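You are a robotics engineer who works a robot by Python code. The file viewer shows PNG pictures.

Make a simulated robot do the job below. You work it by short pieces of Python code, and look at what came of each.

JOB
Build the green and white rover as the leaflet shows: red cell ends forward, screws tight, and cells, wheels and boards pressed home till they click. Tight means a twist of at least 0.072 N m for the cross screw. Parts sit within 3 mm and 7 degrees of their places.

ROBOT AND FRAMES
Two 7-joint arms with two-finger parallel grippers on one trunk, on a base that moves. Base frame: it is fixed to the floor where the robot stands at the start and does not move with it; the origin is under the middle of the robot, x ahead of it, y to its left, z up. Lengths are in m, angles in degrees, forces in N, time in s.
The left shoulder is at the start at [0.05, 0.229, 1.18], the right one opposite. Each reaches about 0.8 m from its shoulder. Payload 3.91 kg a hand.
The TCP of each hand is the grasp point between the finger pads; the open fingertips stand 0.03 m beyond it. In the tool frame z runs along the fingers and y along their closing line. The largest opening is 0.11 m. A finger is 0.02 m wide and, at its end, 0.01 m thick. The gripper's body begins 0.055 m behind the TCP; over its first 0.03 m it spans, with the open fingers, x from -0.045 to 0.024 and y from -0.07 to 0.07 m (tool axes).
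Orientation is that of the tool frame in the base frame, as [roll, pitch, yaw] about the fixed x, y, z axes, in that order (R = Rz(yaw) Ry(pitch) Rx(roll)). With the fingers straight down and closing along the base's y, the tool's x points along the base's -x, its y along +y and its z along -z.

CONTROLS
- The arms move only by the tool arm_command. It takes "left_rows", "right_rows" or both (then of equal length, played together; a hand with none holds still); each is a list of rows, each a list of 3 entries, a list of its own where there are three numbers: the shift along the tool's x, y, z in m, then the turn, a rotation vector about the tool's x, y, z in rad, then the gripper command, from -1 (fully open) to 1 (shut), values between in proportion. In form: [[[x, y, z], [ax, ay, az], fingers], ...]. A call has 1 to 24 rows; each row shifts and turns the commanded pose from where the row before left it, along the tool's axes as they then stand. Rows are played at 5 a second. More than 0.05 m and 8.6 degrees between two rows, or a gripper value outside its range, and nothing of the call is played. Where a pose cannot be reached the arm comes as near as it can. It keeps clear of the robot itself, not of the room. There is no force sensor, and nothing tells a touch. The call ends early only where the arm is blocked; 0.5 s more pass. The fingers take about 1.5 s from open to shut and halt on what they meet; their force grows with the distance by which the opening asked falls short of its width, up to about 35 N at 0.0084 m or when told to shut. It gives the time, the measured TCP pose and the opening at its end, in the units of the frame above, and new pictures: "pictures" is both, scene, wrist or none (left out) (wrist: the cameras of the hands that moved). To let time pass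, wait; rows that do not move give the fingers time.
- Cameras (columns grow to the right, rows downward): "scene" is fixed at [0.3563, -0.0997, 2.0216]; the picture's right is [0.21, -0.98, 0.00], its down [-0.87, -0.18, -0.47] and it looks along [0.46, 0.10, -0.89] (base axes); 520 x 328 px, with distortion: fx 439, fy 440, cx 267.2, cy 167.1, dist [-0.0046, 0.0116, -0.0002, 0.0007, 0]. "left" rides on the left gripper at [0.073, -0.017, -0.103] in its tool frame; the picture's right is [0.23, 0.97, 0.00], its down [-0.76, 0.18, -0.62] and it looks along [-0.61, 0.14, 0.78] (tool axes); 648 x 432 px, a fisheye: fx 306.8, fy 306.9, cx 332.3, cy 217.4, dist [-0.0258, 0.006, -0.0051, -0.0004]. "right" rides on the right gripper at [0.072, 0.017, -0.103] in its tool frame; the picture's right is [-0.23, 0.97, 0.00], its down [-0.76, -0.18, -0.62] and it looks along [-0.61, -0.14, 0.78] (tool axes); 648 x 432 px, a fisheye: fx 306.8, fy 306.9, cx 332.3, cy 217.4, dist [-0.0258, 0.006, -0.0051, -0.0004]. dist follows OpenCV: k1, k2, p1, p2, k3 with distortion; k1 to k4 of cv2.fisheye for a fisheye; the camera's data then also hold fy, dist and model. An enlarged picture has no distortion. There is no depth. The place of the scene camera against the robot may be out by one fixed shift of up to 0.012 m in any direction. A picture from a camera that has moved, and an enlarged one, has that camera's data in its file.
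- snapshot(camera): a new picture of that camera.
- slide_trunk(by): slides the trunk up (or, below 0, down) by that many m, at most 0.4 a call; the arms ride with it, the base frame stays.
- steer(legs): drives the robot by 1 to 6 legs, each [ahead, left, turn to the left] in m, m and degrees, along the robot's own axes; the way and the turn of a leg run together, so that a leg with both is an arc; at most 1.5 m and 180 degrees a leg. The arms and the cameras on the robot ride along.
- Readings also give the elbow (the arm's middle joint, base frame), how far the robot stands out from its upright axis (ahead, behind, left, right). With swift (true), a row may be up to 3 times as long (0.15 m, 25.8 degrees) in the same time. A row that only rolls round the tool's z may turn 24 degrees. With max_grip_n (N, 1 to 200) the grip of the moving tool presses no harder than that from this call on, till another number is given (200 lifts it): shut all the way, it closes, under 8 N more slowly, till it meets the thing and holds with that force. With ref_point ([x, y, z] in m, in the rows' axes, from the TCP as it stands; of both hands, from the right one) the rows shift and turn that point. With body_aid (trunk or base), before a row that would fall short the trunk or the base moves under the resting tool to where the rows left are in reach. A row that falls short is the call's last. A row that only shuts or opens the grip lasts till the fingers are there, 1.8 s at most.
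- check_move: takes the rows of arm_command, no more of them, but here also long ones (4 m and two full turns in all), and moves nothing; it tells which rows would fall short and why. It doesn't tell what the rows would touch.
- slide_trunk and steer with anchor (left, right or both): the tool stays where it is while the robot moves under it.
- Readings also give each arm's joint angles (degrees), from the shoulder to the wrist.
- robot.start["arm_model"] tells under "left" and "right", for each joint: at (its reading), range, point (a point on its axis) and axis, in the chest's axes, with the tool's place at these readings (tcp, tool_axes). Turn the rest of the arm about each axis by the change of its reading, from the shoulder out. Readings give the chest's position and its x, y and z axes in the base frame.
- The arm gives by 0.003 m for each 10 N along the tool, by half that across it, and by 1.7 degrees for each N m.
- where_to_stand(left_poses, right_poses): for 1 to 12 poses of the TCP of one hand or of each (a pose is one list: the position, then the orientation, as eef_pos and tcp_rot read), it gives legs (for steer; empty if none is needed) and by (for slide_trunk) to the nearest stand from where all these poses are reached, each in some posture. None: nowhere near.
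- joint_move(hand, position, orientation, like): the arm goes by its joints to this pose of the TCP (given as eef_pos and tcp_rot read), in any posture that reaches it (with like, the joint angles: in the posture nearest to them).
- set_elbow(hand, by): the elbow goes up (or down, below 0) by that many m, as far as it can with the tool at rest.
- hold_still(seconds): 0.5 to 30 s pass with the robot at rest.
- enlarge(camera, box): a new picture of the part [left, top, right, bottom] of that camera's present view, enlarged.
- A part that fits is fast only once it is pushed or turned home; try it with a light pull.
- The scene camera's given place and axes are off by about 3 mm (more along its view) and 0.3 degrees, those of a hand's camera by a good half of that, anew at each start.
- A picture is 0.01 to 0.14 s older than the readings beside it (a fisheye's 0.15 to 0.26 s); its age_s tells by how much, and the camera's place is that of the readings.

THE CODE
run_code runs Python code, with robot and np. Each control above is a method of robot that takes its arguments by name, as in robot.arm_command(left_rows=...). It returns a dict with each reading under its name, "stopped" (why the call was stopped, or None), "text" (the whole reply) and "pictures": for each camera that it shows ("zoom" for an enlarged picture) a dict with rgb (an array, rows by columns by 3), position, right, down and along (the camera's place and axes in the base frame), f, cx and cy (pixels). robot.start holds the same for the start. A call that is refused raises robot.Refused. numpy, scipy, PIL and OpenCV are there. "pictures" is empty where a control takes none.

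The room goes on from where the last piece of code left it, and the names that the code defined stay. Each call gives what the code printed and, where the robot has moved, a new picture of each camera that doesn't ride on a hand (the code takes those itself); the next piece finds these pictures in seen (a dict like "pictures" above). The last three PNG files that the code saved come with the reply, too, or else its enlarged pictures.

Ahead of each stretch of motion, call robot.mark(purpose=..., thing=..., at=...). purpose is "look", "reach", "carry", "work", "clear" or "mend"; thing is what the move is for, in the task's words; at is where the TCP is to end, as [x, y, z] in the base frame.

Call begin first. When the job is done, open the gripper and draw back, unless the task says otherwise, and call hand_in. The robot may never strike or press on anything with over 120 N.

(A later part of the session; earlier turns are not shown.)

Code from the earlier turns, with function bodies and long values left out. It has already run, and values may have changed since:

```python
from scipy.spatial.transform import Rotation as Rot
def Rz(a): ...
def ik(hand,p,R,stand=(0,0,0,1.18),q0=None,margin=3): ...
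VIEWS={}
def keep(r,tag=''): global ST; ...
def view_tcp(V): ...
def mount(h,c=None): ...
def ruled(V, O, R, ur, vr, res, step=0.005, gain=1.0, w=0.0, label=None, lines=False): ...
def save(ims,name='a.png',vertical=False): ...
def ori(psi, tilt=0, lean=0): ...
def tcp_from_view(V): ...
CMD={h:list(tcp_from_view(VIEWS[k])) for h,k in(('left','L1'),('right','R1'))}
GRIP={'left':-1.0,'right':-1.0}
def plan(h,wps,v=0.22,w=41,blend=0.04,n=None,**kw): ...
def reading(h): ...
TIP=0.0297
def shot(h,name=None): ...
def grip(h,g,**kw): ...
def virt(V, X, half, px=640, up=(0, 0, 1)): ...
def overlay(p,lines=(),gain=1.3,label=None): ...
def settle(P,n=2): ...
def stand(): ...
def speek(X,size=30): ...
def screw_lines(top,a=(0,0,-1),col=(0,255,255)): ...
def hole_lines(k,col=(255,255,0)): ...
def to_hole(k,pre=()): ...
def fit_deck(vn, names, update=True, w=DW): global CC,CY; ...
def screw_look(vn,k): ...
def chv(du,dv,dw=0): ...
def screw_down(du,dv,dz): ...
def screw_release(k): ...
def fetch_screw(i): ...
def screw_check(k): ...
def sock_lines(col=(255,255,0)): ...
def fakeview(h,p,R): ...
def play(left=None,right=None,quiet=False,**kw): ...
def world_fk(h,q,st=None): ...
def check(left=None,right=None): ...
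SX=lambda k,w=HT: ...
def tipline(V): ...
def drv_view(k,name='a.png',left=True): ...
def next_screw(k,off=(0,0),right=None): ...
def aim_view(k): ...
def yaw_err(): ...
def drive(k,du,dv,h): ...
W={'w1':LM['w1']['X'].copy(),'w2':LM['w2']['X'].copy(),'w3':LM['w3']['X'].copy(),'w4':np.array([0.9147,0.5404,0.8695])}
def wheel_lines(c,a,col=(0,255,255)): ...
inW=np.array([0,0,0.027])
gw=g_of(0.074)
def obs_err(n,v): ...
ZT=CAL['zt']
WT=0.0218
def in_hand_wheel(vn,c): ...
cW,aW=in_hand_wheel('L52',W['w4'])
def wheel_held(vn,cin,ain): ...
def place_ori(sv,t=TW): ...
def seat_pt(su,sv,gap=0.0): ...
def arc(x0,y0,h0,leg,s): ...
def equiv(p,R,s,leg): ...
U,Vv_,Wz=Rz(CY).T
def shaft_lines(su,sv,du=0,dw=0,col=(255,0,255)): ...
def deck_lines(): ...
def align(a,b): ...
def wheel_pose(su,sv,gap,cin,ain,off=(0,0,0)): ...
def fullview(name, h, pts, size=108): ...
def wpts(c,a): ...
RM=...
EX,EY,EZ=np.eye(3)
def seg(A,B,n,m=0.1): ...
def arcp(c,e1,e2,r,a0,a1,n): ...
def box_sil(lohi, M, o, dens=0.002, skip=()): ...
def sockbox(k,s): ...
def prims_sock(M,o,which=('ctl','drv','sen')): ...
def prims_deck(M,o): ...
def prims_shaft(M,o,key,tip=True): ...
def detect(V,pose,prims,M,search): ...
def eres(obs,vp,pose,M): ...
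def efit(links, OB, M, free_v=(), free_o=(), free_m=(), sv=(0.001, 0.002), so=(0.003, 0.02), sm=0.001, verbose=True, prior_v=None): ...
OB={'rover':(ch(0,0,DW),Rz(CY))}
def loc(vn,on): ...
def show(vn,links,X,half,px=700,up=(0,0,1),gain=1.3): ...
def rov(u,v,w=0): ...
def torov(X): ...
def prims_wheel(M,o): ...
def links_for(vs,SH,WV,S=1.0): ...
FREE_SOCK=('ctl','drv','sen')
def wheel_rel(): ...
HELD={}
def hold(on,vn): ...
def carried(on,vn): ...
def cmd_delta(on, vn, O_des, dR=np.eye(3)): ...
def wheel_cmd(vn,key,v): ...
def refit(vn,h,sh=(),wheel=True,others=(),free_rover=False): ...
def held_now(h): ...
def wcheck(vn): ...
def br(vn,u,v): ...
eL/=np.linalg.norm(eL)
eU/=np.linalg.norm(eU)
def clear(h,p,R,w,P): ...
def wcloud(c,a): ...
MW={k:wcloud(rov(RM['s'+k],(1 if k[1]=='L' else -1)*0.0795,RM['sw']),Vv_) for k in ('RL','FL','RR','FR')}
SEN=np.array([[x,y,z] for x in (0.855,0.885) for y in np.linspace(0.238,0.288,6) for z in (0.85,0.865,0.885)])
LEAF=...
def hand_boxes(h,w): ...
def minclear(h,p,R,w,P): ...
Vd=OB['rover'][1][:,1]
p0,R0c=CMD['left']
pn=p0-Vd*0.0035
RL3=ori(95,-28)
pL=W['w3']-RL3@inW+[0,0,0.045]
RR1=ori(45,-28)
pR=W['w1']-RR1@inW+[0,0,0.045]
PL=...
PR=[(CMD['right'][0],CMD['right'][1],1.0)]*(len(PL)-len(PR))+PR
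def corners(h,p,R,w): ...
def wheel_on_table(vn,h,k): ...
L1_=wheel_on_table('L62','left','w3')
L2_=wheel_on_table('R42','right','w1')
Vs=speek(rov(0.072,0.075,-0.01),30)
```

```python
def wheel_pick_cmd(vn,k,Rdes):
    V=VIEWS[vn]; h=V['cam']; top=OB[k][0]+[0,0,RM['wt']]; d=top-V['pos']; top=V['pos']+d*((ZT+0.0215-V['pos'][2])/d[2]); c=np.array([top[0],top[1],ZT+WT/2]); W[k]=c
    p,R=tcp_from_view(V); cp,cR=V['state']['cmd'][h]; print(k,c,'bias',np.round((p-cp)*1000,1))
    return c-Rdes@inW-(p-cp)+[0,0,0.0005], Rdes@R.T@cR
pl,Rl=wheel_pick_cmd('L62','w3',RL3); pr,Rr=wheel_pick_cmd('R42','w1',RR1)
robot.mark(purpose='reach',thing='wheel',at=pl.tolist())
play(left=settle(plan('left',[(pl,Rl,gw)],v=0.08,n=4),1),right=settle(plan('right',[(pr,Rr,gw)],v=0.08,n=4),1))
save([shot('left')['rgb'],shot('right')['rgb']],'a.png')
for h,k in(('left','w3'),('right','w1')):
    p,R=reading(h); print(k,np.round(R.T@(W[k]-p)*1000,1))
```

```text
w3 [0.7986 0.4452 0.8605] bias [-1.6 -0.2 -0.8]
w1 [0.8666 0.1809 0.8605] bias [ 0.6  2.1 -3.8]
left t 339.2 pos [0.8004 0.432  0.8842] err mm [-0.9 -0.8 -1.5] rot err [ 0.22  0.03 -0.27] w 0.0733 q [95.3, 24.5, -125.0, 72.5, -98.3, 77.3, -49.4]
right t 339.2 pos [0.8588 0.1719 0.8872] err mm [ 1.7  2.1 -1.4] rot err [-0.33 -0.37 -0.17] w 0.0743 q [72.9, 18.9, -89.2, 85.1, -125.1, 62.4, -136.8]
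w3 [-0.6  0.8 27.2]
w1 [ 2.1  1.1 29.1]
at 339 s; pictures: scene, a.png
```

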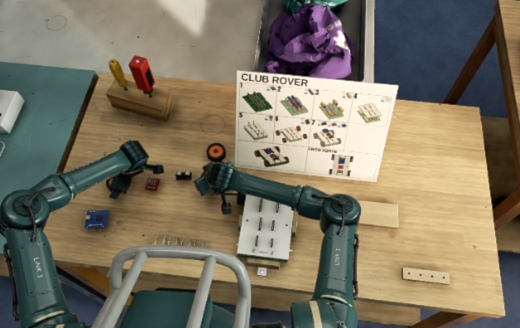

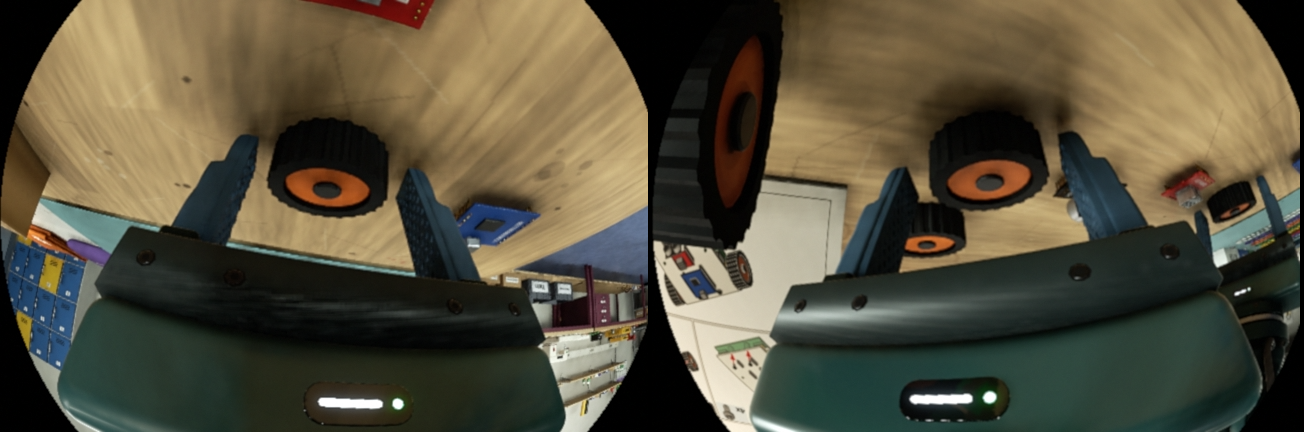

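```python
robot.mark(purpose='reach',thing='wheel',at=(pr-[0,0,0.003]).tolist())
play(left=[(pl,Rl,gw),(pl,Rl,1)],right=[(pr-[0,0,0.003],Rr,gw),(pr-[0,0,0.003],Rr,1)],max_grip_n=200)
def prims_wheel(M,o):
    if o[1]<0: return [dict(tag='w_in',fn=lambda M,o:arcp((0,0,0),EX,EZ,M['ro'],0,360,48),inside=np.zeros(3),pol=-1,thr=20,ch=0),
                       dict(tag='w_hole',fn=lambda M,o:arcp((0,0,0),EX,EZ,M['rh'],0,360,16),inside=np.zeros(3),pol=1,thr=15,ch=0)]
    d=o.copy(); d[1]=0; d/=np.linalg.norm(d); n=np.cross(EY,d); c=np.array([0,M['wt'],0])
    return [dict(tag='w_lip',fn=lambda M,o:arcp((0,M['wt'],0),d,n,M['ro'],-62,62,24),inside=c,pol=-1,thr=6,ch=0),
            dict(tag='w_rec',fn=lambda M,o:arcp((0,M['wrec'],0),-d,n,M['rr'],-95,95,36),inside=c,pol=-1,thr=6,ch=0),
            dict(tag='w_cap1',fn=lambda M,o:arcp((0,M['wrec']+M['hc'],0),-d,n,M['rc'],-85,85,12),inside=c,pol=1,thr=6,ch=0)]
RM['rr']=0.0203
# refine the wheel's model on the stereo pair and the two table views
carried('wheel','L54')
for k in('w3','w1'): OB[k]=(np.array([W[k][0],W[k][1],ZT-0.0005]),align(EY,EZ))
for S in (0.0012,0.0006):
    L=[(v,o,detect(VIEWS[v],OB[o],prims_wheel(RM,loc(v,o)),RM,S)) for v,o in(('L54','wheel'),('R41','wheel'),('L62','w3'),('R42','w1'))]
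    efit(L,OB,RM,free_o=['wheel','w3','w1'],free_m=['ro','rr','wt','wrec','rc','hc'],so=(0.003,0.005),verbose=S<0.001)
print({k:round(RM[k]*1000,2) for k in ['ro','rr','wt','wrec','rc','hc']},np.round(np.sqrt(np.diag(efit.cov))[-6:]*1000,2)); wheel_rel(); print(OB['w3'][0],OB['w1'][0])
```

```text
left t 340.3 pos [0.8004 0.432  0.8845] err mm [-0.9 -0.8 -1.2] rot err [ 0.22  0.03 -0.27] w 0.0566 q [95.3, 24.5, -125.0, 72.5, -98.3, 77.4, -49.4]
right t 340.3 pos [0.8584 0.1712 0.8846] err mm [ 1.3  1.4 -1. ] rot err [-0.07 -0.25 -0.03] w 0.0563 q [72.7, 18.8, -89.3, 84.9, -125.3, 62.2, -136.7]
L54 wheel {'w_lip': (24, 0.01), 'w_rec': (36, 0.05), 'w_cap1': (12, 0.05)}
R41 wheel {'w_in': (42, 0.03), 'w_hole': (16, 0.13)}
L62 w3 {'w_lip': (24, 0.01), 'w_rec': (36, 0.05), 'w_cap1': (12, 0.03)}
R42 w1 {'w_lip': (24, 0.01), 'w_rec': (36, 0.06), 'w_cap1': (12, 0.03)}
{'ro': np.float64(20.9), 'rr': np.float64(19.83), 'wt': np.float64(22.46), 'wrec': np.float64(19.3), 'rc': np.float64(6.63), 'hc': np.float64(2.63)} [0.03 0.05 0.1  0.09 0.07 0.08]
wheel inner centre in rover mm [ 69.72 104.53 -14.02] axis [-0.51 57.29  0.42]
[0.7984 0.4458 0.8483] [0.8669 0.181  0.8485]
at 340 s; pictures: scene
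```

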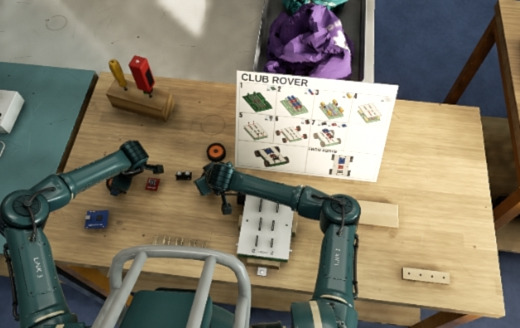

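```python
def fit_held(vn,on,so=(0.003,0.002),new=True,h=None,verbose=True):
    for S in (0.003,0.0007):
        L=[(vn,on,detect(VIEWS[vn],OB[on],prims_wheel(RM,loc(vn,on)),RM,S))]; efit(L,OB,RM,free_o=[on],so=so,verbose=verbose and S<0.002)
    hold(on,vn); return L
fullview('L63','left',wpts(W['w3'],EZ)); fullview('R43','right',wpts(W['w1'],EZ))
for k in('w3','w1'): OB[k]=(np.array([W[k][0],W[k][1],ZT-0.0008]),align(EY,EZ))
L1_=fit_held('L63','w3'); L2_=fit_held('R43','w1'); print(OB['w3'][0],OB['w1'][0])
RM['sw']=-0.0152
# rover's present pose from the last view of it (L61, reading as truth)
def rover_from(vn):
    V=VIEWS[vn]; p,R=view_tcp(V); t,Rm=mount(V['cam']); pos,Rc=p+R@t,R@Rm
    dR=Rc@V['R'].T; O,Ro=OB['rover']; O2=pos+dR@(O-V['pos']); R2=dR@Ro
    yaw=np.degrees(np.arctan2(R2[1,0],R2[0,0])); return O2,yaw
print(OB['rover'][0],rover_from('L61'),rover_from('L56'))
O2,yaw=rover_from('L61'); O1,yaw1=rover_from('L56'); OB['rover']=(np.r_[(O2+OB['rover'][0]-O1)[:2],OB['rover'][0][2]],Rz(4.19+yaw-yaw1)); print(OB['rover'][0],4.19+yaw-yaw1)
def wheel_target(on,key,v):
    s=1 if key[1]=='L' else -1; R=place_ori(s); R=align(R@HELD[on][2][:,1],s*OB['rover'][1][:,1])@R
    return rov(RM['s'+key],s*v,RM['sw'])-R@HELD[on][1],R
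pl,Rl=wheel_target('w3','FL',0.104); pr,Rr=wheel_target('w1','RR',0.104); print(pl,pr)
cl,cRl=CMD['left']; cr,cRr=CMD['right']
PR=plan('right',[(cr+[-0.003,0.003,0.075],cRr,1),(np.array([0.825,0.07,1.015]),ori(15,-10),1),(np.array([0.82,-0.08,1.005]),ori(-50,25),1),(pr+[-0.003,-0.025,0.04],ori(-82,55),1),(pr,Rr,1)],v_start=0.08,start_len=0.02)
PL=plan('left',[(cl+[0,0,0.06],cRl,1),(np.array([0.73,0.27,0.985]),ori(95,25),1),(pl+[0,0.03,0.035],ori(95,57),1),(pl,Rl,1)],v_start=0.08,start_len=0.02,n=len(PR))
print(len(PL),len(PR),[minclear('right',r[0],r[1],0.057,corners('left',l[0],l[1],0.057))[1] for l,r in zip(PL,PR)])
DECK=np.array([rov(u,v,w) for u in np.linspace(-0.1,0.1,21) for v in np.linspace(-0.066,0.066,12) for w in (0,)]+[rov(u,v,0.009) for u in np.linspace(-0.076,0.073,16) for v in (-0.02,0.02)])
print('hand',[minclear('right',r[0],r[1],0.057,np.vstack([MW['RL'],LEAF,DECK]))[1] for r in PR])
from scipy.spatial import cKDTree
def wclear(on,P,pts):
    T=cKDTree(pts); return [round(T.query(wcloud(p+R@(HELD[on][1]+HELD[on][2][:,1]*0.011),R@HELD[on][2][:,1]))[0].min()*1000) for p,R,g in P]
print('wheel',wclear('w1',PR,np.vstack([MW['RL'],LEAF,DECK,SEN]))); print(wclear('w3',PL,np.vstack([MW['RL'],DECK,SEN])))
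for h,P in(('left',PL),('right',PR)):
    q=ST[h+'_joint angles']
    for i,(p,R,g) in enumerate(P):
        q,e,a=ik(h,p,R,stand(),q)
        if i%4==0 or i==len(P)-1: print(h,i,q.round())
print(check(left=PL,right=PR)['text'])
```

```text
L63 4 tiles
R43 4 tiles
L63 w3 {'w_lip': (24, 0.01), 'w_rec': (36, 0.04), 'w_cap1': (12, 0.08)}
w3 in hand [ 4.82 -0.05 36.99] y axis [-0.468  -0.0049 -0.8837]
R43 w1 {'w_lip': (24, 0.01), 'w_rec': (36, 0.03), 'w_cap1': (12, 0.07)}
w1 in hand [ 4.61  0.22 37.02] y axis [-0.4719 -0.0003 -0.8816]
[0.7993 0.4458 0.8503] [0.8686 0.1804 0.8493]
[ 0.7599 -0.0138  0.9149] (array([ 0.7598, -0.0115,  0.9141]), np.float64(4.65357200596104)) (array([ 0.759 , -0.014 ,  0.9139]), np.float64(4.286223381839827))
[ 0.7607 -0.0113  0.9149] 4.557348624121213
[0.6768 0.1214 0.9128] [ 0.8436 -0.1439  0.9132]
24 24 [41, 41, 44, 59, 63, 74, 89, 106, 121, 133, 146, 158, 171, 181, 191, 201, 214, 241, 270, 274, 273, 264, 245, 225]
hand [16, 27, 47, 60, 45, 36, 43, 53, 55, 57, 55, 53, 53, 57, 54, 52, 53, 49, 45, 47, 53, 59, 53, 42]
wheel [31, 30, 31, 57, 43, 32, 39, 42, 41, 40, 38, 36, 33, 31, 33, 35, 32, 29, 30, 35, 44, 51, 49, 38]
[138, 138, 138, 138, 133, 125, 115, 106, 99, 94, 92, 92, 96, 102, 109, 116, 123, 133, 121, 105, 86, 68, 47, 38]
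left 0 [  96.   25. -125.   73.  -98.   78.  -49.]
left 4 [ 102.   27. -123.   78.  -96.   83.  -49.]
left 8 [ 103.   36. -115.   88.  -84.   78.  -51.]
left 12 [ 101.   43. -108.   97.  -73.   71.  -51.]
left 16 [  93.   48. -102.  105.  -64.   58.  -53.]
left 20 [ 78.  49. -97. 111. -57.  40. -62.]
left 23 [ 66.  44. -95. 108. -54.  33. -72.]
right 0 [  73.   19.  -89.   86. -124.   63. -137.]
right 4 [  81.   22.  -84.   93. -115.   78. -129.]
right 8 [  86.   31.  -80.   97.  -99.   94. -107.]
right 12 [ 82.  42. -75.  97. -86.  95. -90.]
right 16 [ 76.  55. -72.  96. -73.  91. -74.]
right 20 [ 61.  71. -68.  92. -53.  72. -82.]
right 23 [ 47.  71. -67.  86. -35.  59. -96.]
every row is in reach
at 340 s; pictures: scene, 1190_zoom.png, 1191_zoom.png, 1192_zoom.png
```

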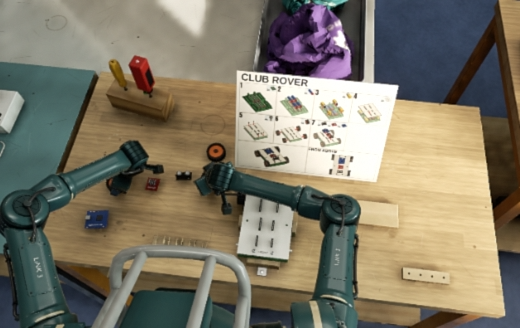

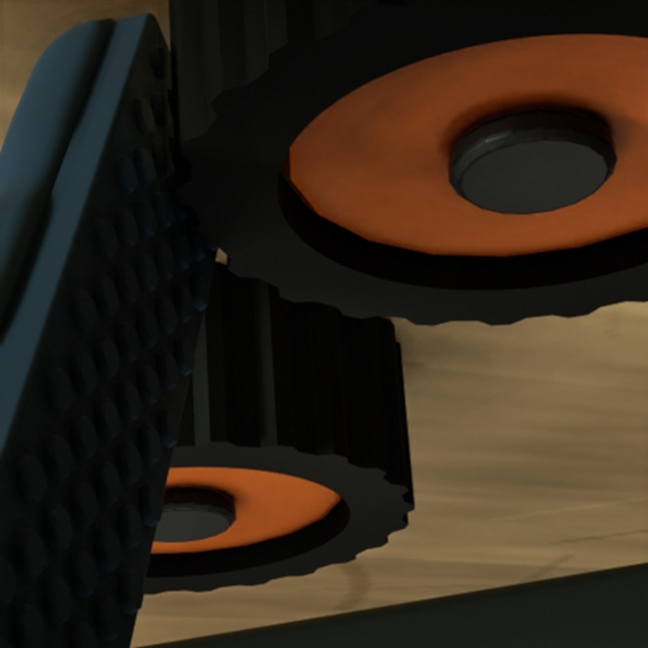

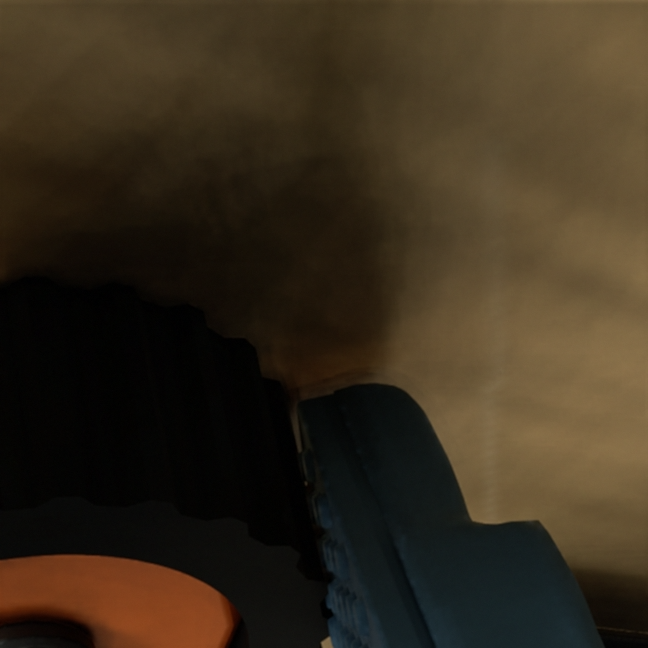

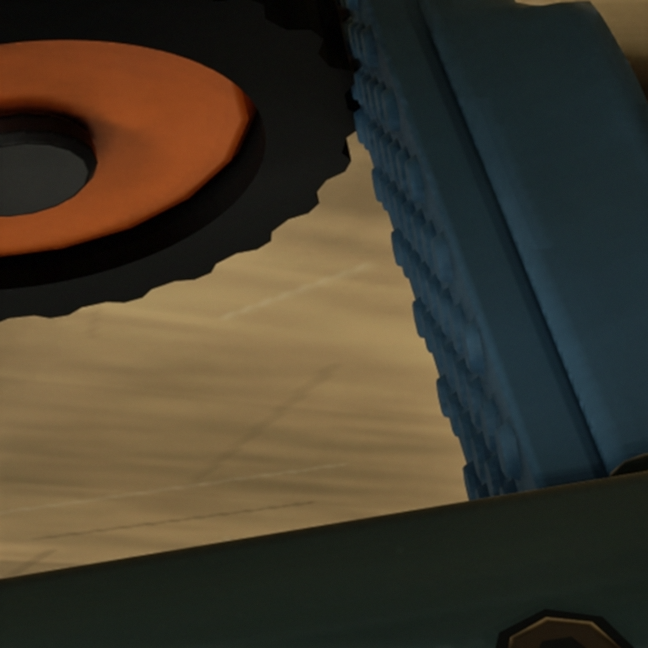

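```python
robot.mark(purpose='carry',thing='wheel',at=pl.tolist())
play(left=PL,right=PR,quiet=True); play(left=[PL[-1]]*2,right=[PR[-1]]*2)
def rview(vn,h,on=None):
    pts=[rov(u,v,w) for u in np.linspace(-0.104,0.104,27) for v in np.linspace(-0.078,0.078,17) for w in (0,-0.017)]
    if on:
        p,R=reading(h); O=p+R@HELD[on][1]; a=R@HELD[on][2][:,1]
        if on[0]=='w': pts+=wpts(O+a*WT/2,a)
        else: pts+=[O+R@HELD[on][2]@np.array([x,y,z]) for x in np.linspace(-0.035,0.035,7) for y in np.linspace(-0.03,0.03,7) for z in (-0.01,0.005)]
    return fullview(vn,h,pts)
def rfit(vs,free_rover,verbose=True,S0=0.003):
    for S in (S0,0.0008):
        L=[(vn,'rover',detect(VIEWS[vn],OB['rover'],prims_sock(RM,loc(vn,'rover'),FREE_SOCK)+(prims_deck(RM,loc(vn,'rover')) if S<0.001 else []),RM,S)) for vn in vs]
        efit(L,OB,RM,free_v=vs,free_o=['rover'] if free_rover else [],so=(0.002,0.005),verbose=verbose and S<0.001)
    return L
rview('L64','left','w3'); rview('R44','right','w1')
L=rfit(['L64','R44'],True); print(OB['rover'][0],np.degrees(Rot.from_matrix(OB['rover'][1]).as_rotvec()))
def shaft_fit(vn,key):
    # u and tip of one shaft, its height being known
    m=dict(RM)
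    for S in (0.0015,0.0006):
        Ls=[(vn,'rover',detect(VIEWS[vn],OB['rover'],[p for p in prims_shaft(m,loc(vn,'rover'),key) if p['tag'][:4]!='root'],m,S))]
        efit(Ls,OB,m,free_m=['s'+key,'vtip'],verbose=S<0.001)
    RM['s'+key]=m['s'+key]; TIP[key]=m['vtip']; print(key,'u',m['s'+key]*1000,'tip',m['vtip']*1000); RM['vtip']=m['vtip']; return Ls
TIP={}
def rel(on):
    O,R=OB[on]; print(on,'in rover mm',np.round(torov(O)*1000,2),'axis',np.round(np.degrees(OB['rover'][1].T@R[:,1]),2))
ims=[]
for vn,on,key in(('L64','w3','FL'),('R44','w1','RR')):
    Ls=shaft_fit(vn,key); ims.append(show(vn,Ls,rov(RM['s'+key],(1 if key[1]=='L' else -1)*0.07,-0.015),0.016,600))
    carried(on,vn); fit_held(vn,on); rel(on)
save(ims,'a.png'); save([shot('left')['rgb'],shot('right')['rgb']],'b.png')
```

```text
left t 346.0 pos [0.6773 0.1216 0.9116] err mm [ 0.5  0.2 -1.2] rot err [ 0.19  0.11 -0.22] w 0.0566 q [65.7, 43.3, -94.0, 107.7, -54.2, 33.8, -71.5]
right t 346.0 pos [ 0.8448 -0.1428  0.9122] err mm [ 1.2  1.1 -1. ] rot err [-0.02 -0.29  0.2 ] w 0.0563 q [42.6, 69.8, -61.1, 85.7, -37.4, 60.5, -94.9]
L64 12 tiles
R44 11 tiles
L64 rover {'ctlL': (38, 0.03), 'ctlR': (38, 0.03), 'drvL': (38, 0.04), 'drvR': (36, 0.03), 'senL': (38, 0.02), 'senR': (34, 0.03), 'deck0+1t': (6, 0.07), 'deck0-1t': (10, 0.03), 'deck1+1t': (19, 0.03), 'deck1+1b': (16, 0.03), 'deck1-1t': (13, 0.1)}
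R44 rover {'ctlL': (38, 0.06), 'ctlR': (38, 0.04), 'drvL': (38, 0.02), 'drvR': (38, 0.03), 'senL': (38, 0.03), 'senR': (34, 0.05), 'deck0+1t': (14, 0.04), 'deck0-1t': (16, 0.02), 'deck1+1t': (17, 0.01), 'deck1-1t': (22, 0.13), 'deck1-1b': (22, 0.04)}
L64 moved from reading [0.03 0.19 0.25] [ 0.05 -0.    0.04]
R44 moved from reading [-0.02 -0.19 -0.29] [-0.07 -0.01 -0.03]
[ 0.7607 -0.0122  0.9142] [ 0.014  -0.0121  4.6575]
L64 rover {'shFL': (16, 0.02), 'tipFL': (8, 0.02), 'tipcFL': (8, 0.08)}
FL u -72.32876898504183 tip 75.30777869418979
L64 w3 {'w_lip': (24, 0.01), 'w_rec': (36, 0.04), 'w_cap1': (12, 0.04)}
w3 in hand [ 4.78 -0.04 37.12] y axis [-0.4681 -0.0052 -0.8837]
w3 in rover mm [-72.71 106.07 -16.16] axis [ 0.28 57.29  0.22]
R44 rover {'shRR': (16, 0.01), 'tipRR': (8, 0.01), 'tipcRR': (8, 0.02)}
RR u 72.0861643795082 tip 74.50353727187434
R44 w1 {'w_lip': (24, 0.01), 'w_rec': (36, 0.04), 'w_cap1': (12, 0.04)}
w1 in hand [ 4.68  0.22 37.04] y axis [-0.472   0.     -0.8816]
w1 in rover mm [  73.42 -102.34  -15.87] axis [  0.11 -57.3    0.14]
at 346 s; pictures: scene, a.png, b.png
```

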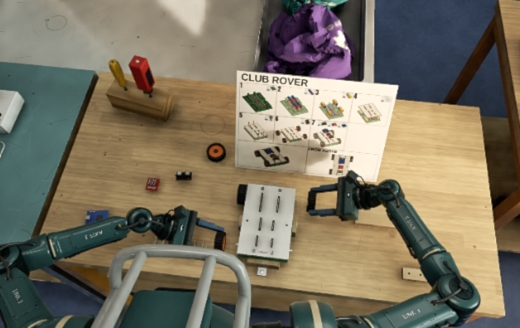

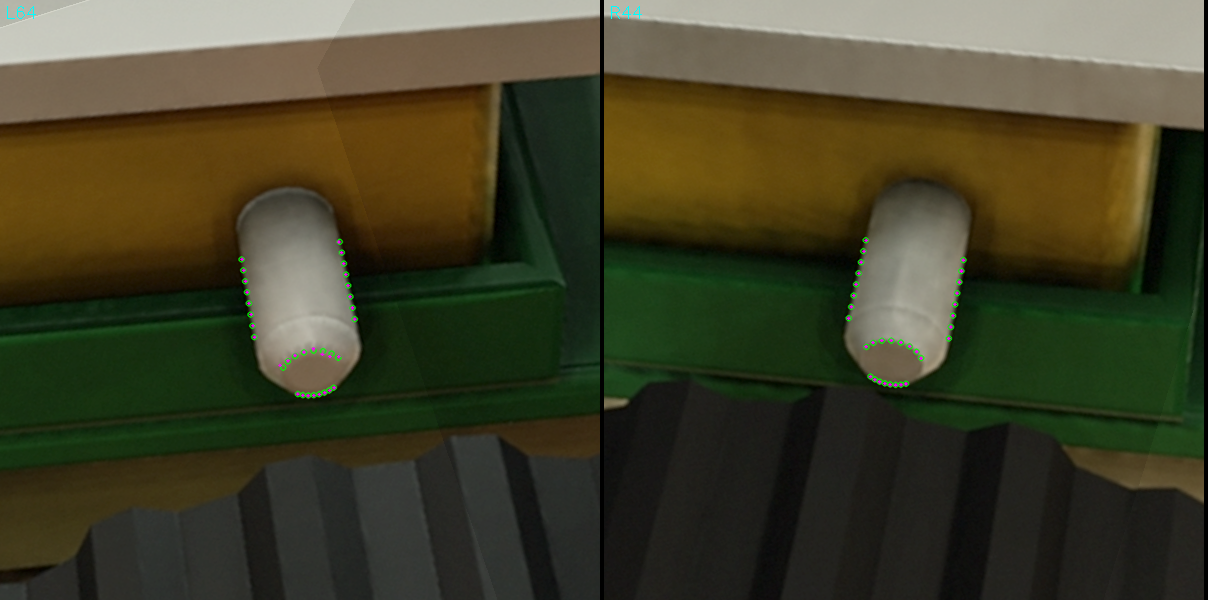

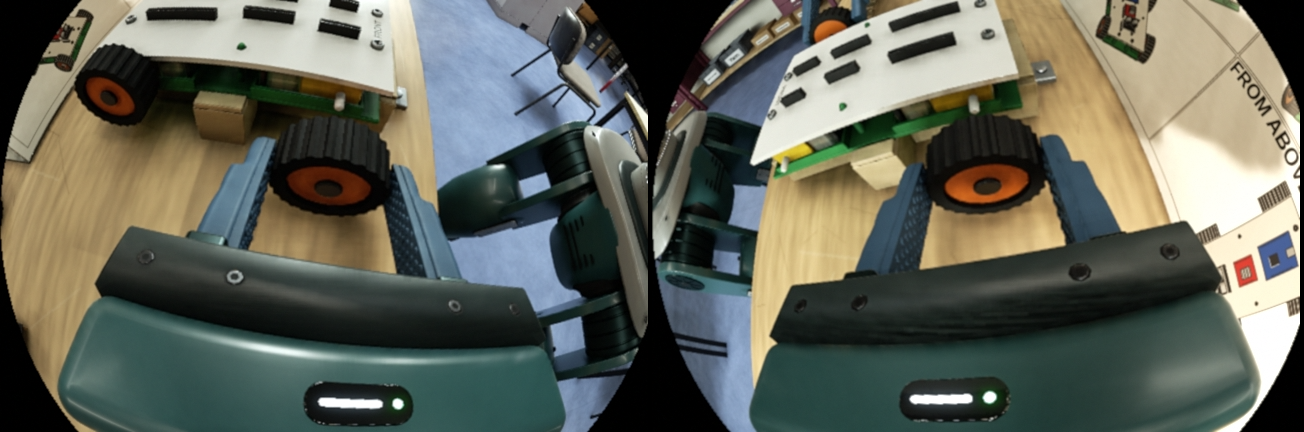

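```python
def wheel_cmd(on,vn,key,v,dw=0.0,turn=True):
    s=1 if key[1]=='L' else -1; dR=align(OB[on][1][:,1],s*OB['rover'][1][:,1]) if turn else np.eye(3)
    return cmd_delta(on,vn,rov(RM['s'+key],s*v,RM['sw']+dw),dR)
pl,Rl=wheel_cmd('w3','L64','FL',0.0775); plm,_=wheel_cmd('w3','L64','FL',0.092)
pr,Rr=wheel_cmd('w1','R44','RR',0.0795); prm,_=wheel_cmd('w1','R44','RR',0.092)
robot.mark(purpose='carry',thing='wheel',at=pl.tolist())
play(left=settle(plan('left',[(plm,Rl,1),(pl,Rl,1)],v=0.05,blend=0.01)),right=settle(plan('right',[(prm,Rr,1),(pr,Rr,1)],v=0.05,blend=0.01)))
def wmeas(vn,h,on,key):
    rview(vn,h,on); rfit([vn],False,verbose=False); carried(on,vn); old=HELD[on]
    Lw=detect(VIEWS[vn],OB[on],prims_wheel(RM,loc(vn,on)),RM,0.0012)
    r=[float(np.round(np.median(r)*1000,2)) for r in eres(Lw,(VIEWS[vn]['pos'],VIEWS[vn]['R']),OB[on],RM)]
    O,R=OB[on]; x=torov(O); print(vn,on,'off u,w mm',np.round((x[[0,2]]-[RM['s'+key],RM['sw']])*1000,2),'v',round(abs(x[1])*1000,2),'axis',np.round(np.degrees(OB['rover'][1].T@R[:,1])[[0,2]],2),'slip',r,'rover shift',np.round((rover_from(vn)[0]-OB['rover'][0])*1000,1),round(rover_from(vn)[1],2))
wmeas('L65','left','w3','FL'); wmeas('R45','right','w1','RR')
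```

```text
left t 347.3 pos [0.6787 0.0941 0.9133] err mm [-0.6  1.1 -0.3] rot err [ 0.01  0.05 -0.11] w 0.0566 q [66.8, 39.3, -95.9, 107.9, -57.0, 29.7, -66.9]
right t 347.3 pos [ 0.842  -0.1219  0.9134] err mm [ 1.7 -0.6 -0.3] rot err [ 0.04 -0.19 -0.02] w 0.0563 q [42.8, 68.6, -61.3, 88.2, -38.7, 57.3, -92.5]
L65 12 tiles
L65 w3 off u,w mm [-0.17  1.27] v 78.64 axis [-0.18 -0.2 ] slip [-0.0, 0.01, -0.0] rover shift [-0.8 -0.5 -0.6] 4.59
R45 12 tiles
R45 w1 off u,w mm [0.56 0.69] v 81.24 axis [-0.36 -0.3 ] slip [0.0, 0.0, -0.0] rover shift [0.5 0.6 0.3] 4.73
at 347 s; pictures: scene, 1250_zoom.png, 1251_zoom.png, 1252_zoom.png
```

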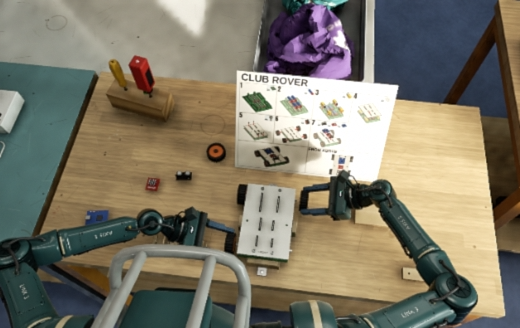

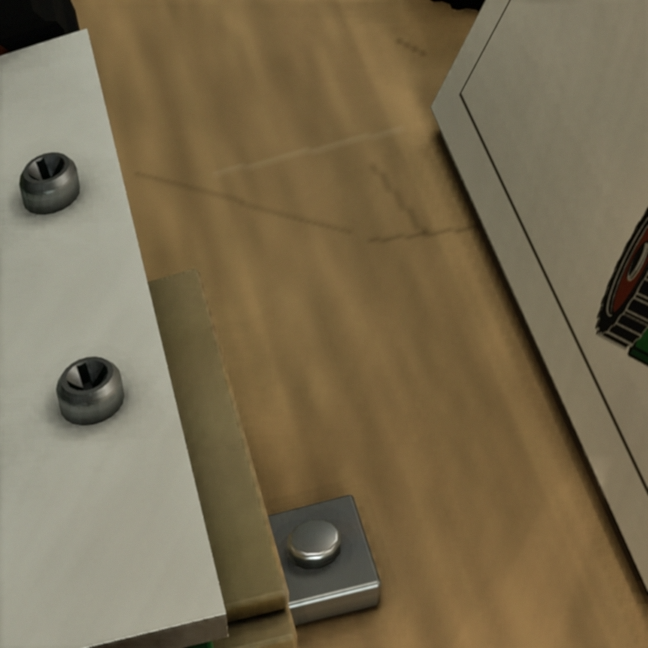

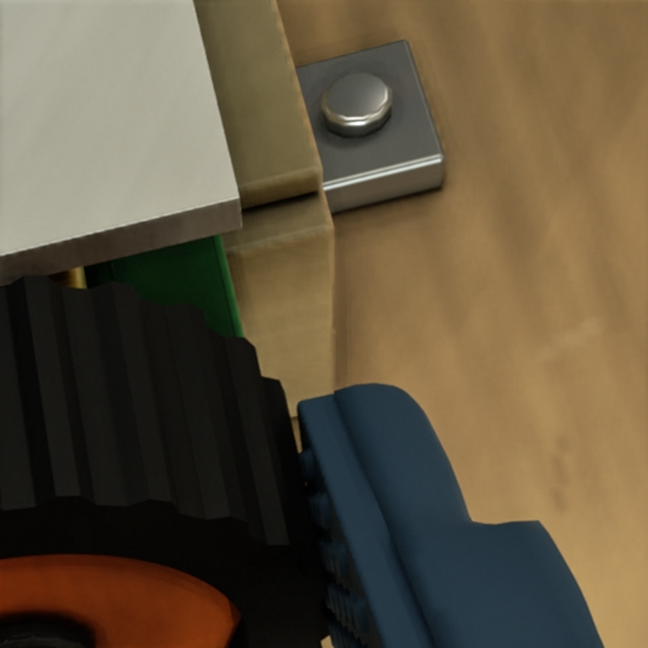

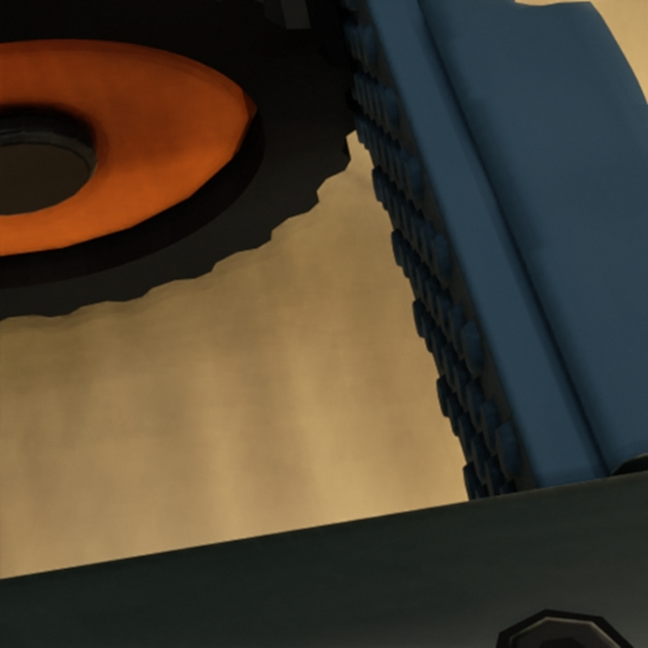

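```python
p1,R=wheel_cmd('w3','L65','FL',0.0765,turn=False); p2,_=wheel_cmd('w3','L65','FL',0.0715,turn=False)
robot.mark(purpose='work',thing='wheel',at=p2.tolist())
play(left=settle([(p1,R,1),(0.5*(p1+p2),R,1),(p2,R,1)]))
wmeas('L66','left','w3','FL')
def spic(key,name='a.png'):
    X=rov(RM['s'+key],(1 if key[1]=='L' else -1)*0.075,-0.01); Vs=speek(X,30); save([overlay(virt(Vs,X,0.04,500,up=U),[])],name)
spic('FL')
```

```text
left t 348.5 pos [0.6791 0.0848 0.9128] err mm [-0.9 -1.1  0.4] rot err [-0.09  0.08 -0.  ] w 0.0566 q [68.1, 37.8, -97.6, 107.6, -56.5, 28.1, -66.6]
L66 12 tiles
L66 w3 off u,w mm [ 0.28 -0.08] v 72.82 axis [ 0.35 -0.27] slip [0.0, 0.0, -0.01] rover shift [-0.2 -2.8  0.7] 5.16
at 348 s; pictures: scene, a.png
```

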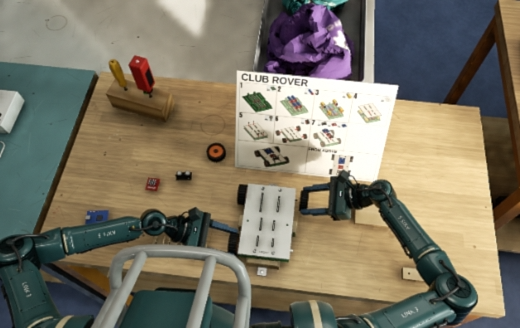

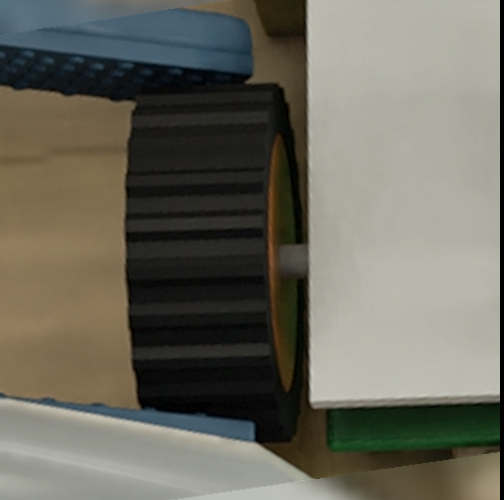

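```python
def shove(h,d,v=0.02,n=2,st=2,extra=(0,0,0)):
    p=CMD[h][0]+np.array(d)+np.array(extra); play(**{h:settle(plan(h,[(p,CMD[h][1],GRIP[h])],v=v,n=n),st)})
Vd=OB['rover'][1][:,1]
robot.mark(purpose='work',thing='wheel',at=(CMD['left'][0]-Vd*0.005).tolist())
shove('left',-Vd*0.0105)
wmeas('L67','left','w3','FL'); spic('FL')
```

```text
left t 349.7 pos [0.6794 0.0816 0.9135] err mm [-1.5  6.2  1.1] rot err [0.21 0.02 0.28] w 0.0566 q [68.9, 36.9, -98.5, 107.8, -57.6, 26.8, -64.8]
L67 12 tiles
L67 w3 off u,w mm [0.46 0.13] v 67.37 axis [ 0.17 -0.09] slip [-0.0, 0.01, -0.02] rover shift [-0.4 -1.2  0.4] 5.22
at 350 s; pictures: scene, a.png
```

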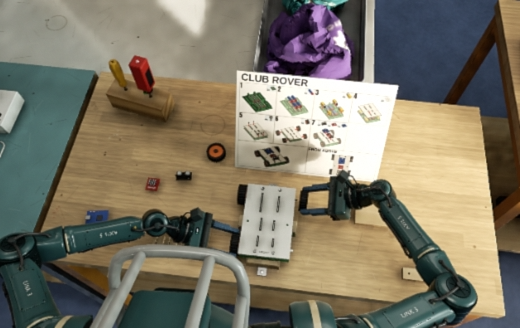

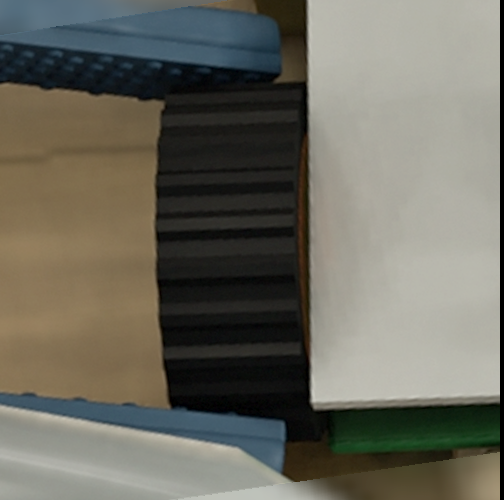

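```python
robot.mark(purpose='work',thing='wheel',at=(CMD['left'][0]+Vd*0.012).tolist())
shove('left',Vd*0.012,v=0.03)
wmeas('L68','left','w3','FL'); wmeas('R46','right','w1','RR'); spic('FL')
```

```text
left t 350.6 pos [0.6792 0.0871 0.9119] err mm [-0.7 -0.3 -0.5] rot err [-0.19  0.03 -0.01] w 0.0566 q [67.7, 38.2, -97.2, 107.7, -56.6, 28.2, -66.8]
L68 12 tiles
L68 w3 off u,w mm [-0.3  -0.27] v 70.31 axis [-0.45 -0.47] slip [-0.0, 0.01, -0.01] rover shift [-0.8  0.4 -0.4] 4.4
R46 12 tiles
R46 w1 off u,w mm [1.38 1.04] v 80.86 axis [-0.11 -0.3 ] slip [0.0, 0.0, 0.0] rover shift [0.2 0.4 0.3] 4.44
at 351 s; pictures: scene, a.png
```

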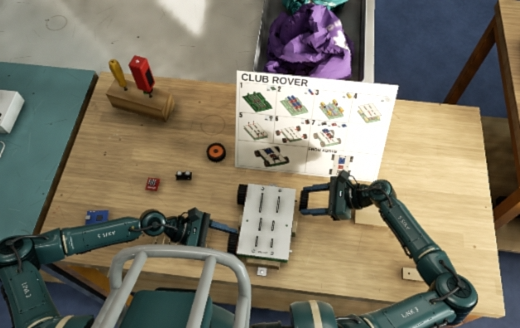

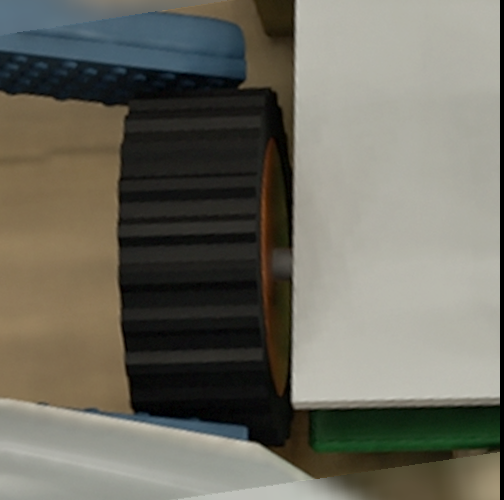

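```python
robot.mark(purpose='work',thing='wheel',at=(CMD['left'][0]+Vd*0.009).tolist())
shove('left',Vd*0.0095,v=0.03)
wmeas('L69','left','w3','FL'); spic('FL')
```

```text
left t 351.5 pos [0.6779 0.0984 0.911 ] err mm [-1.2  1.5 -1.4] rot err [0.01 0.09 0.  ] w 0.0566 q [67.0, 39.8, -96.3, 107.7, -55.8, 29.8, -68.4]
L69 12 tiles
L69 w3 off u,w mm [-0.42 -1.51] v 81.93 axis [-0.44 -0.18] slip [-0.0, 0.01, 0.0] rover shift [-0.9  0.1 -0.1] 4.4
at 352 s; pictures: scene, a.png
```

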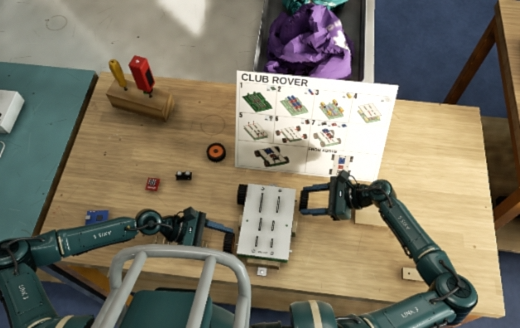

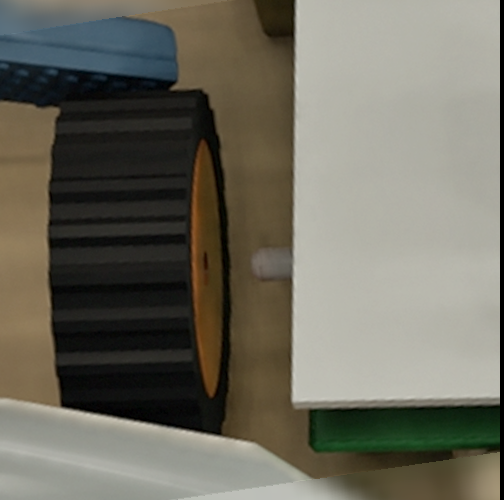

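```python
p1,R=wheel_cmd('w3','L69','FL',0.0765,dw=-0.0012,turn=False); p2,_=wheel_cmd('w3','L69','FL',0.0705,dw=-0.0012,turn=False)
R=align(OB['w3'][1][:,1]*[1,1,0],OB['rover'][1][:,1]*[1,1,0])@R if False else R
robot.mark(purpose='work',thing='wheel',at=p2.tolist())
play(left=settle([(p1,R,1),(0.5*(p1+p2),R,1),(p2,R,1)]))
wmeas('L70','left','w3','FL'); spic('FL')
```

```text
left t 352.6 pos [0.6787 0.0893 0.9112] err mm [-1.8  3.8 -1.5] rot err [0.11 0.1  0.  ] w 0.0566 q [67.8, 38.1, -97.2, 107.6, -56.9, 28.5, -66.4]
L70 12 tiles
L70 w3 off u,w mm [ 0.7  -0.63] v 74.14 axis [ 0.17 -0.16] slip [-0.0, 0.01, -0.01] rover shift [-1.3 -1.1  0.1] 5.04
at 353 s; pictures: scene, a.png
```

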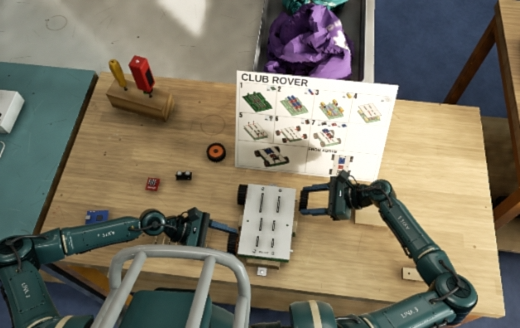

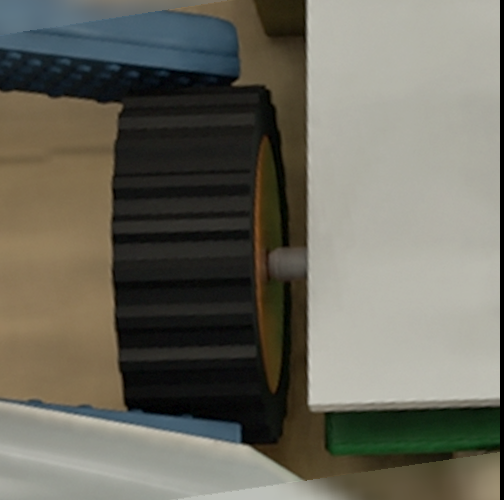

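```python
Ud=OB['rover'][1][:,0]
robot.mark(purpose='work',thing='wheel',at=(CMD['left'][0]).tolist())
p=CMD['left'][0]-Ud*0.0007+[0,0,0.0011]
play(left=settle([(p+Vd*0.001,CMD['left'][1],1),(p,CMD['left'][1],1)]))
wmeas('L71','left','w3','FL'); spic('FL')
```

```text
left t 353.5 pos [0.6782 0.089  0.9114] err mm [-1.6  3.5 -2.4] rot err [0.31 0.07 0.19] w 0.0566 q [68.0, 38.1, -97.4, 107.8, -57.2, 28.3, -66.0]
L71 12 tiles
L71 w3 off u,w mm [ 0.84 -0.57] v 74.04 axis [ 0.42 -0.03] slip [-0.01, 0.0, -0.01] rover shift [-1.  -0.3 -0.7] 5.38
at 354 s; pictures: scene, a.png
```

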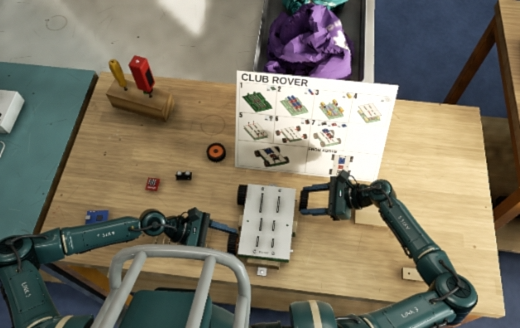

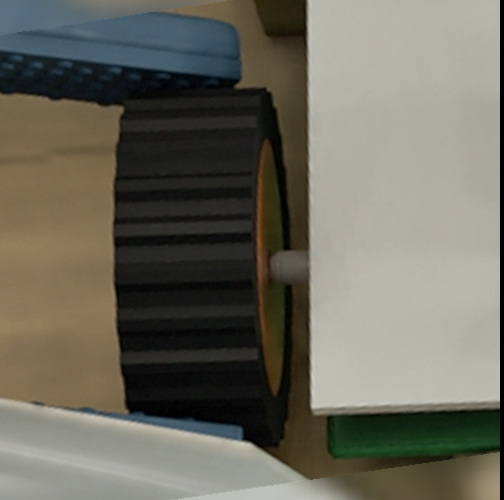

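```python
robot.mark(purpose='work',thing='wheel',at=(CMD['left'][0]+Vd*0.004).tolist())
shove('left',Vd*0.0042,n=1)
wmeas('L72','left','w3','FL'); spic('FL')
```

```text
left t 354.4 pos [0.6797 0.0898 0.9124] err mm [ 0.3  0.1 -1.4] rot err [-0.19  0.03 -0.11] w 0.0566 q [67.5, 38.5, -96.8, 107.6, -56.6, 28.9, -66.9]
L72 12 tiles
L72 w3 off u,w mm [1.71 0.18] v 76.02 axis [ 0.5  -0.28] slip [-0.0, 0.01, -0.03] rover shift [-0.4 -1.6  0.1] 5.27
at 354 s; pictures: scene, a.png
```

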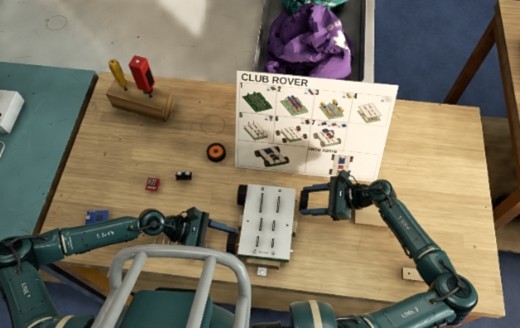

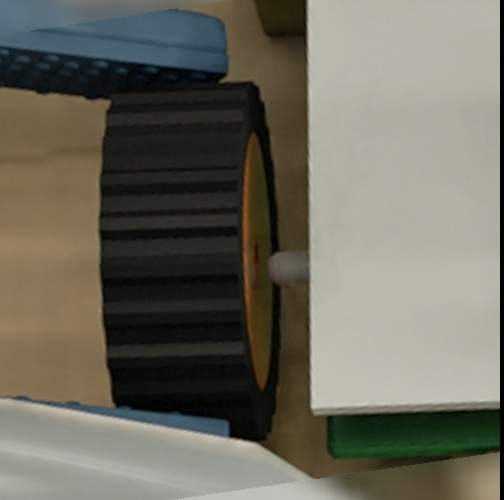

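```python
p=CMD['left'][0]-Ud*0.0014-Vd*0.001-[0,0,0.0001]
robot.mark(purpose='work',thing='wheel',at=p.tolist())
play(left=settle([(p,CMD['left'][1],1)]))
wmeas('L73','left','w3','FL'); spic('FL')
```

```text
left t 355.1 pos [0.6779 0.0878 0.9127] err mm [-0.2 -0.7 -1. ] rot err [0.11 0.1  0.1 ] w 0.0566 q [67.7, 38.5, -97.1, 108.0, -57.0, 28.5, -66.4]
L73 12 tiles
L73 w3 off u,w mm [ 0.07 -0.08] v 75.17 axis [ 0.43 -0.23] slip [-0.01, 0.01, -0.02] rover shift [-1.2 -1.3  0.1] 5.36
at 355 s; pictures: scene, a.png
```

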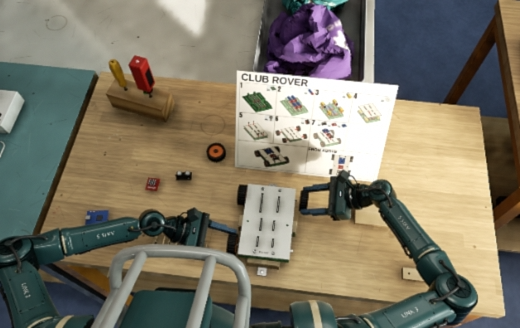

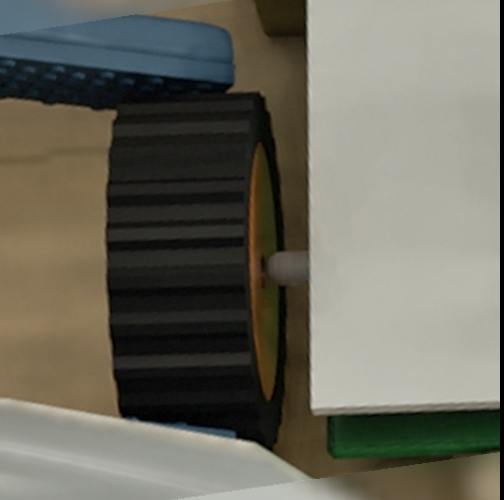

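```python
robot.mark(purpose='work',thing='wheel',at=(CMD['left'][0]-Vd*0.005).tolist())
shove('left',-Vd*0.0055,v=0.015,n=2)
wmeas('L74','left','w3','FL'); spic('FL')
```

```text
left t 356.0 pos [0.6778 0.0839 0.9121] err mm [-0.8  0.8 -1.6] rot err [-0.09  0.04 -0.01] w 0.0566 q [67.9, 37.5, -97.5, 107.9, -57.5, 27.8, -65.5]
L74 12 tiles
L74 w3 off u,w mm [-0.22 -0.05] v 69.01 axis [ 0.52 -0.26] slip [-0.01, 0.0, -0.02] rover shift [-1.5 -1.1 -0.8] 5.32
at 356 s; pictures: scene, a.png
```

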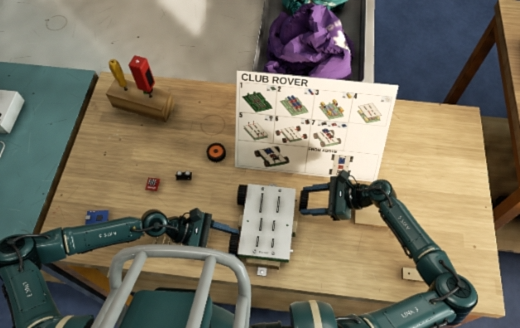

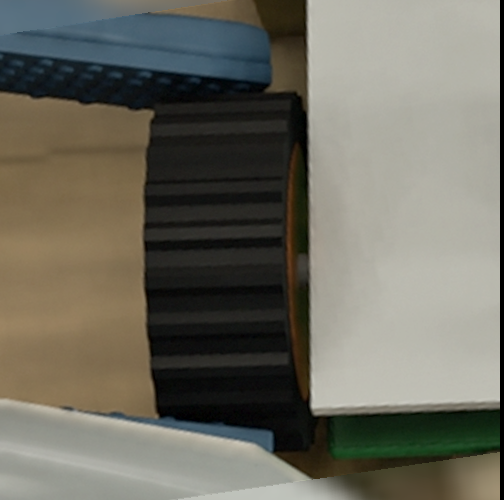

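```python
robot.mark(purpose='work',thing='wheel',at=(CMD['left'][0]-Vd*0.002).tolist())
shove('left',-Vd*0.0092,v=0.025,n=2)
wmeas('L75','left','w3','FL'); spic('FL')
```

```text
left t 356.9 pos [0.6792 0.0806 0.9134] err mm [-0.1  6.7 -0.3] rot err [0.4  0.18 0.21] w 0.0566 q [68.9, 36.9, -98.4, 108.0, -58.4, 27.0, -63.8]
L75 12 tiles
L75 w3 off u,w mm [0.05 0.21] v 67.33 axis [0.23 0.08] slip [-0.01, 0.01, -0.01] rover shift [-0.6 -2.4  0. ] 5.27
at 357 s; pictures: scene, a.png
```

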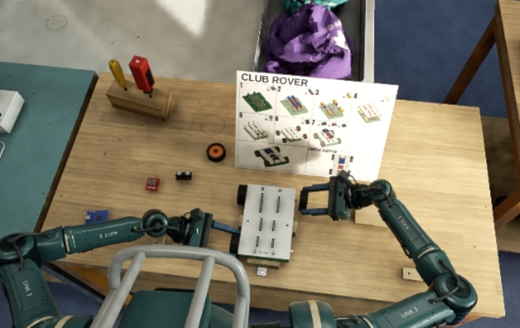

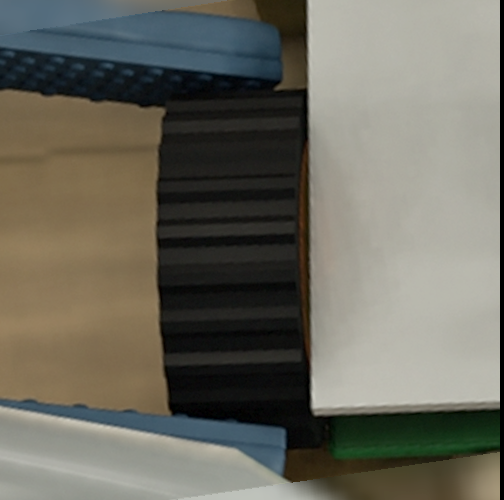

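```python
robot.mark(purpose='work',thing='wheel',at=(CMD['left'][0]+Vd*0.0135).tolist())
shove('left',Vd*0.0135,v=0.03)
wmeas('L76','left','w3','FL'); spic('FL')
```

```text
left t 358.2 pos [0.6764 0.0879 0.9126] err mm [-1.8  0.6 -1.1] rot err [-0.09  0.04  0.09] w 0.0566 q [67.6, 38.4, -97.0, 108.1, -57.3, 28.4, -66.0]
L76 12 tiles
L76 w3 off u,w mm [-0.54  0.2 ] v 72.05 axis [-0.06 -0.27] slip [-0.0, 0.01, -0.02] rover shift [-2.1 -0.3 -0. ] 4.83
at 358 s; pictures: scene, a.png
```

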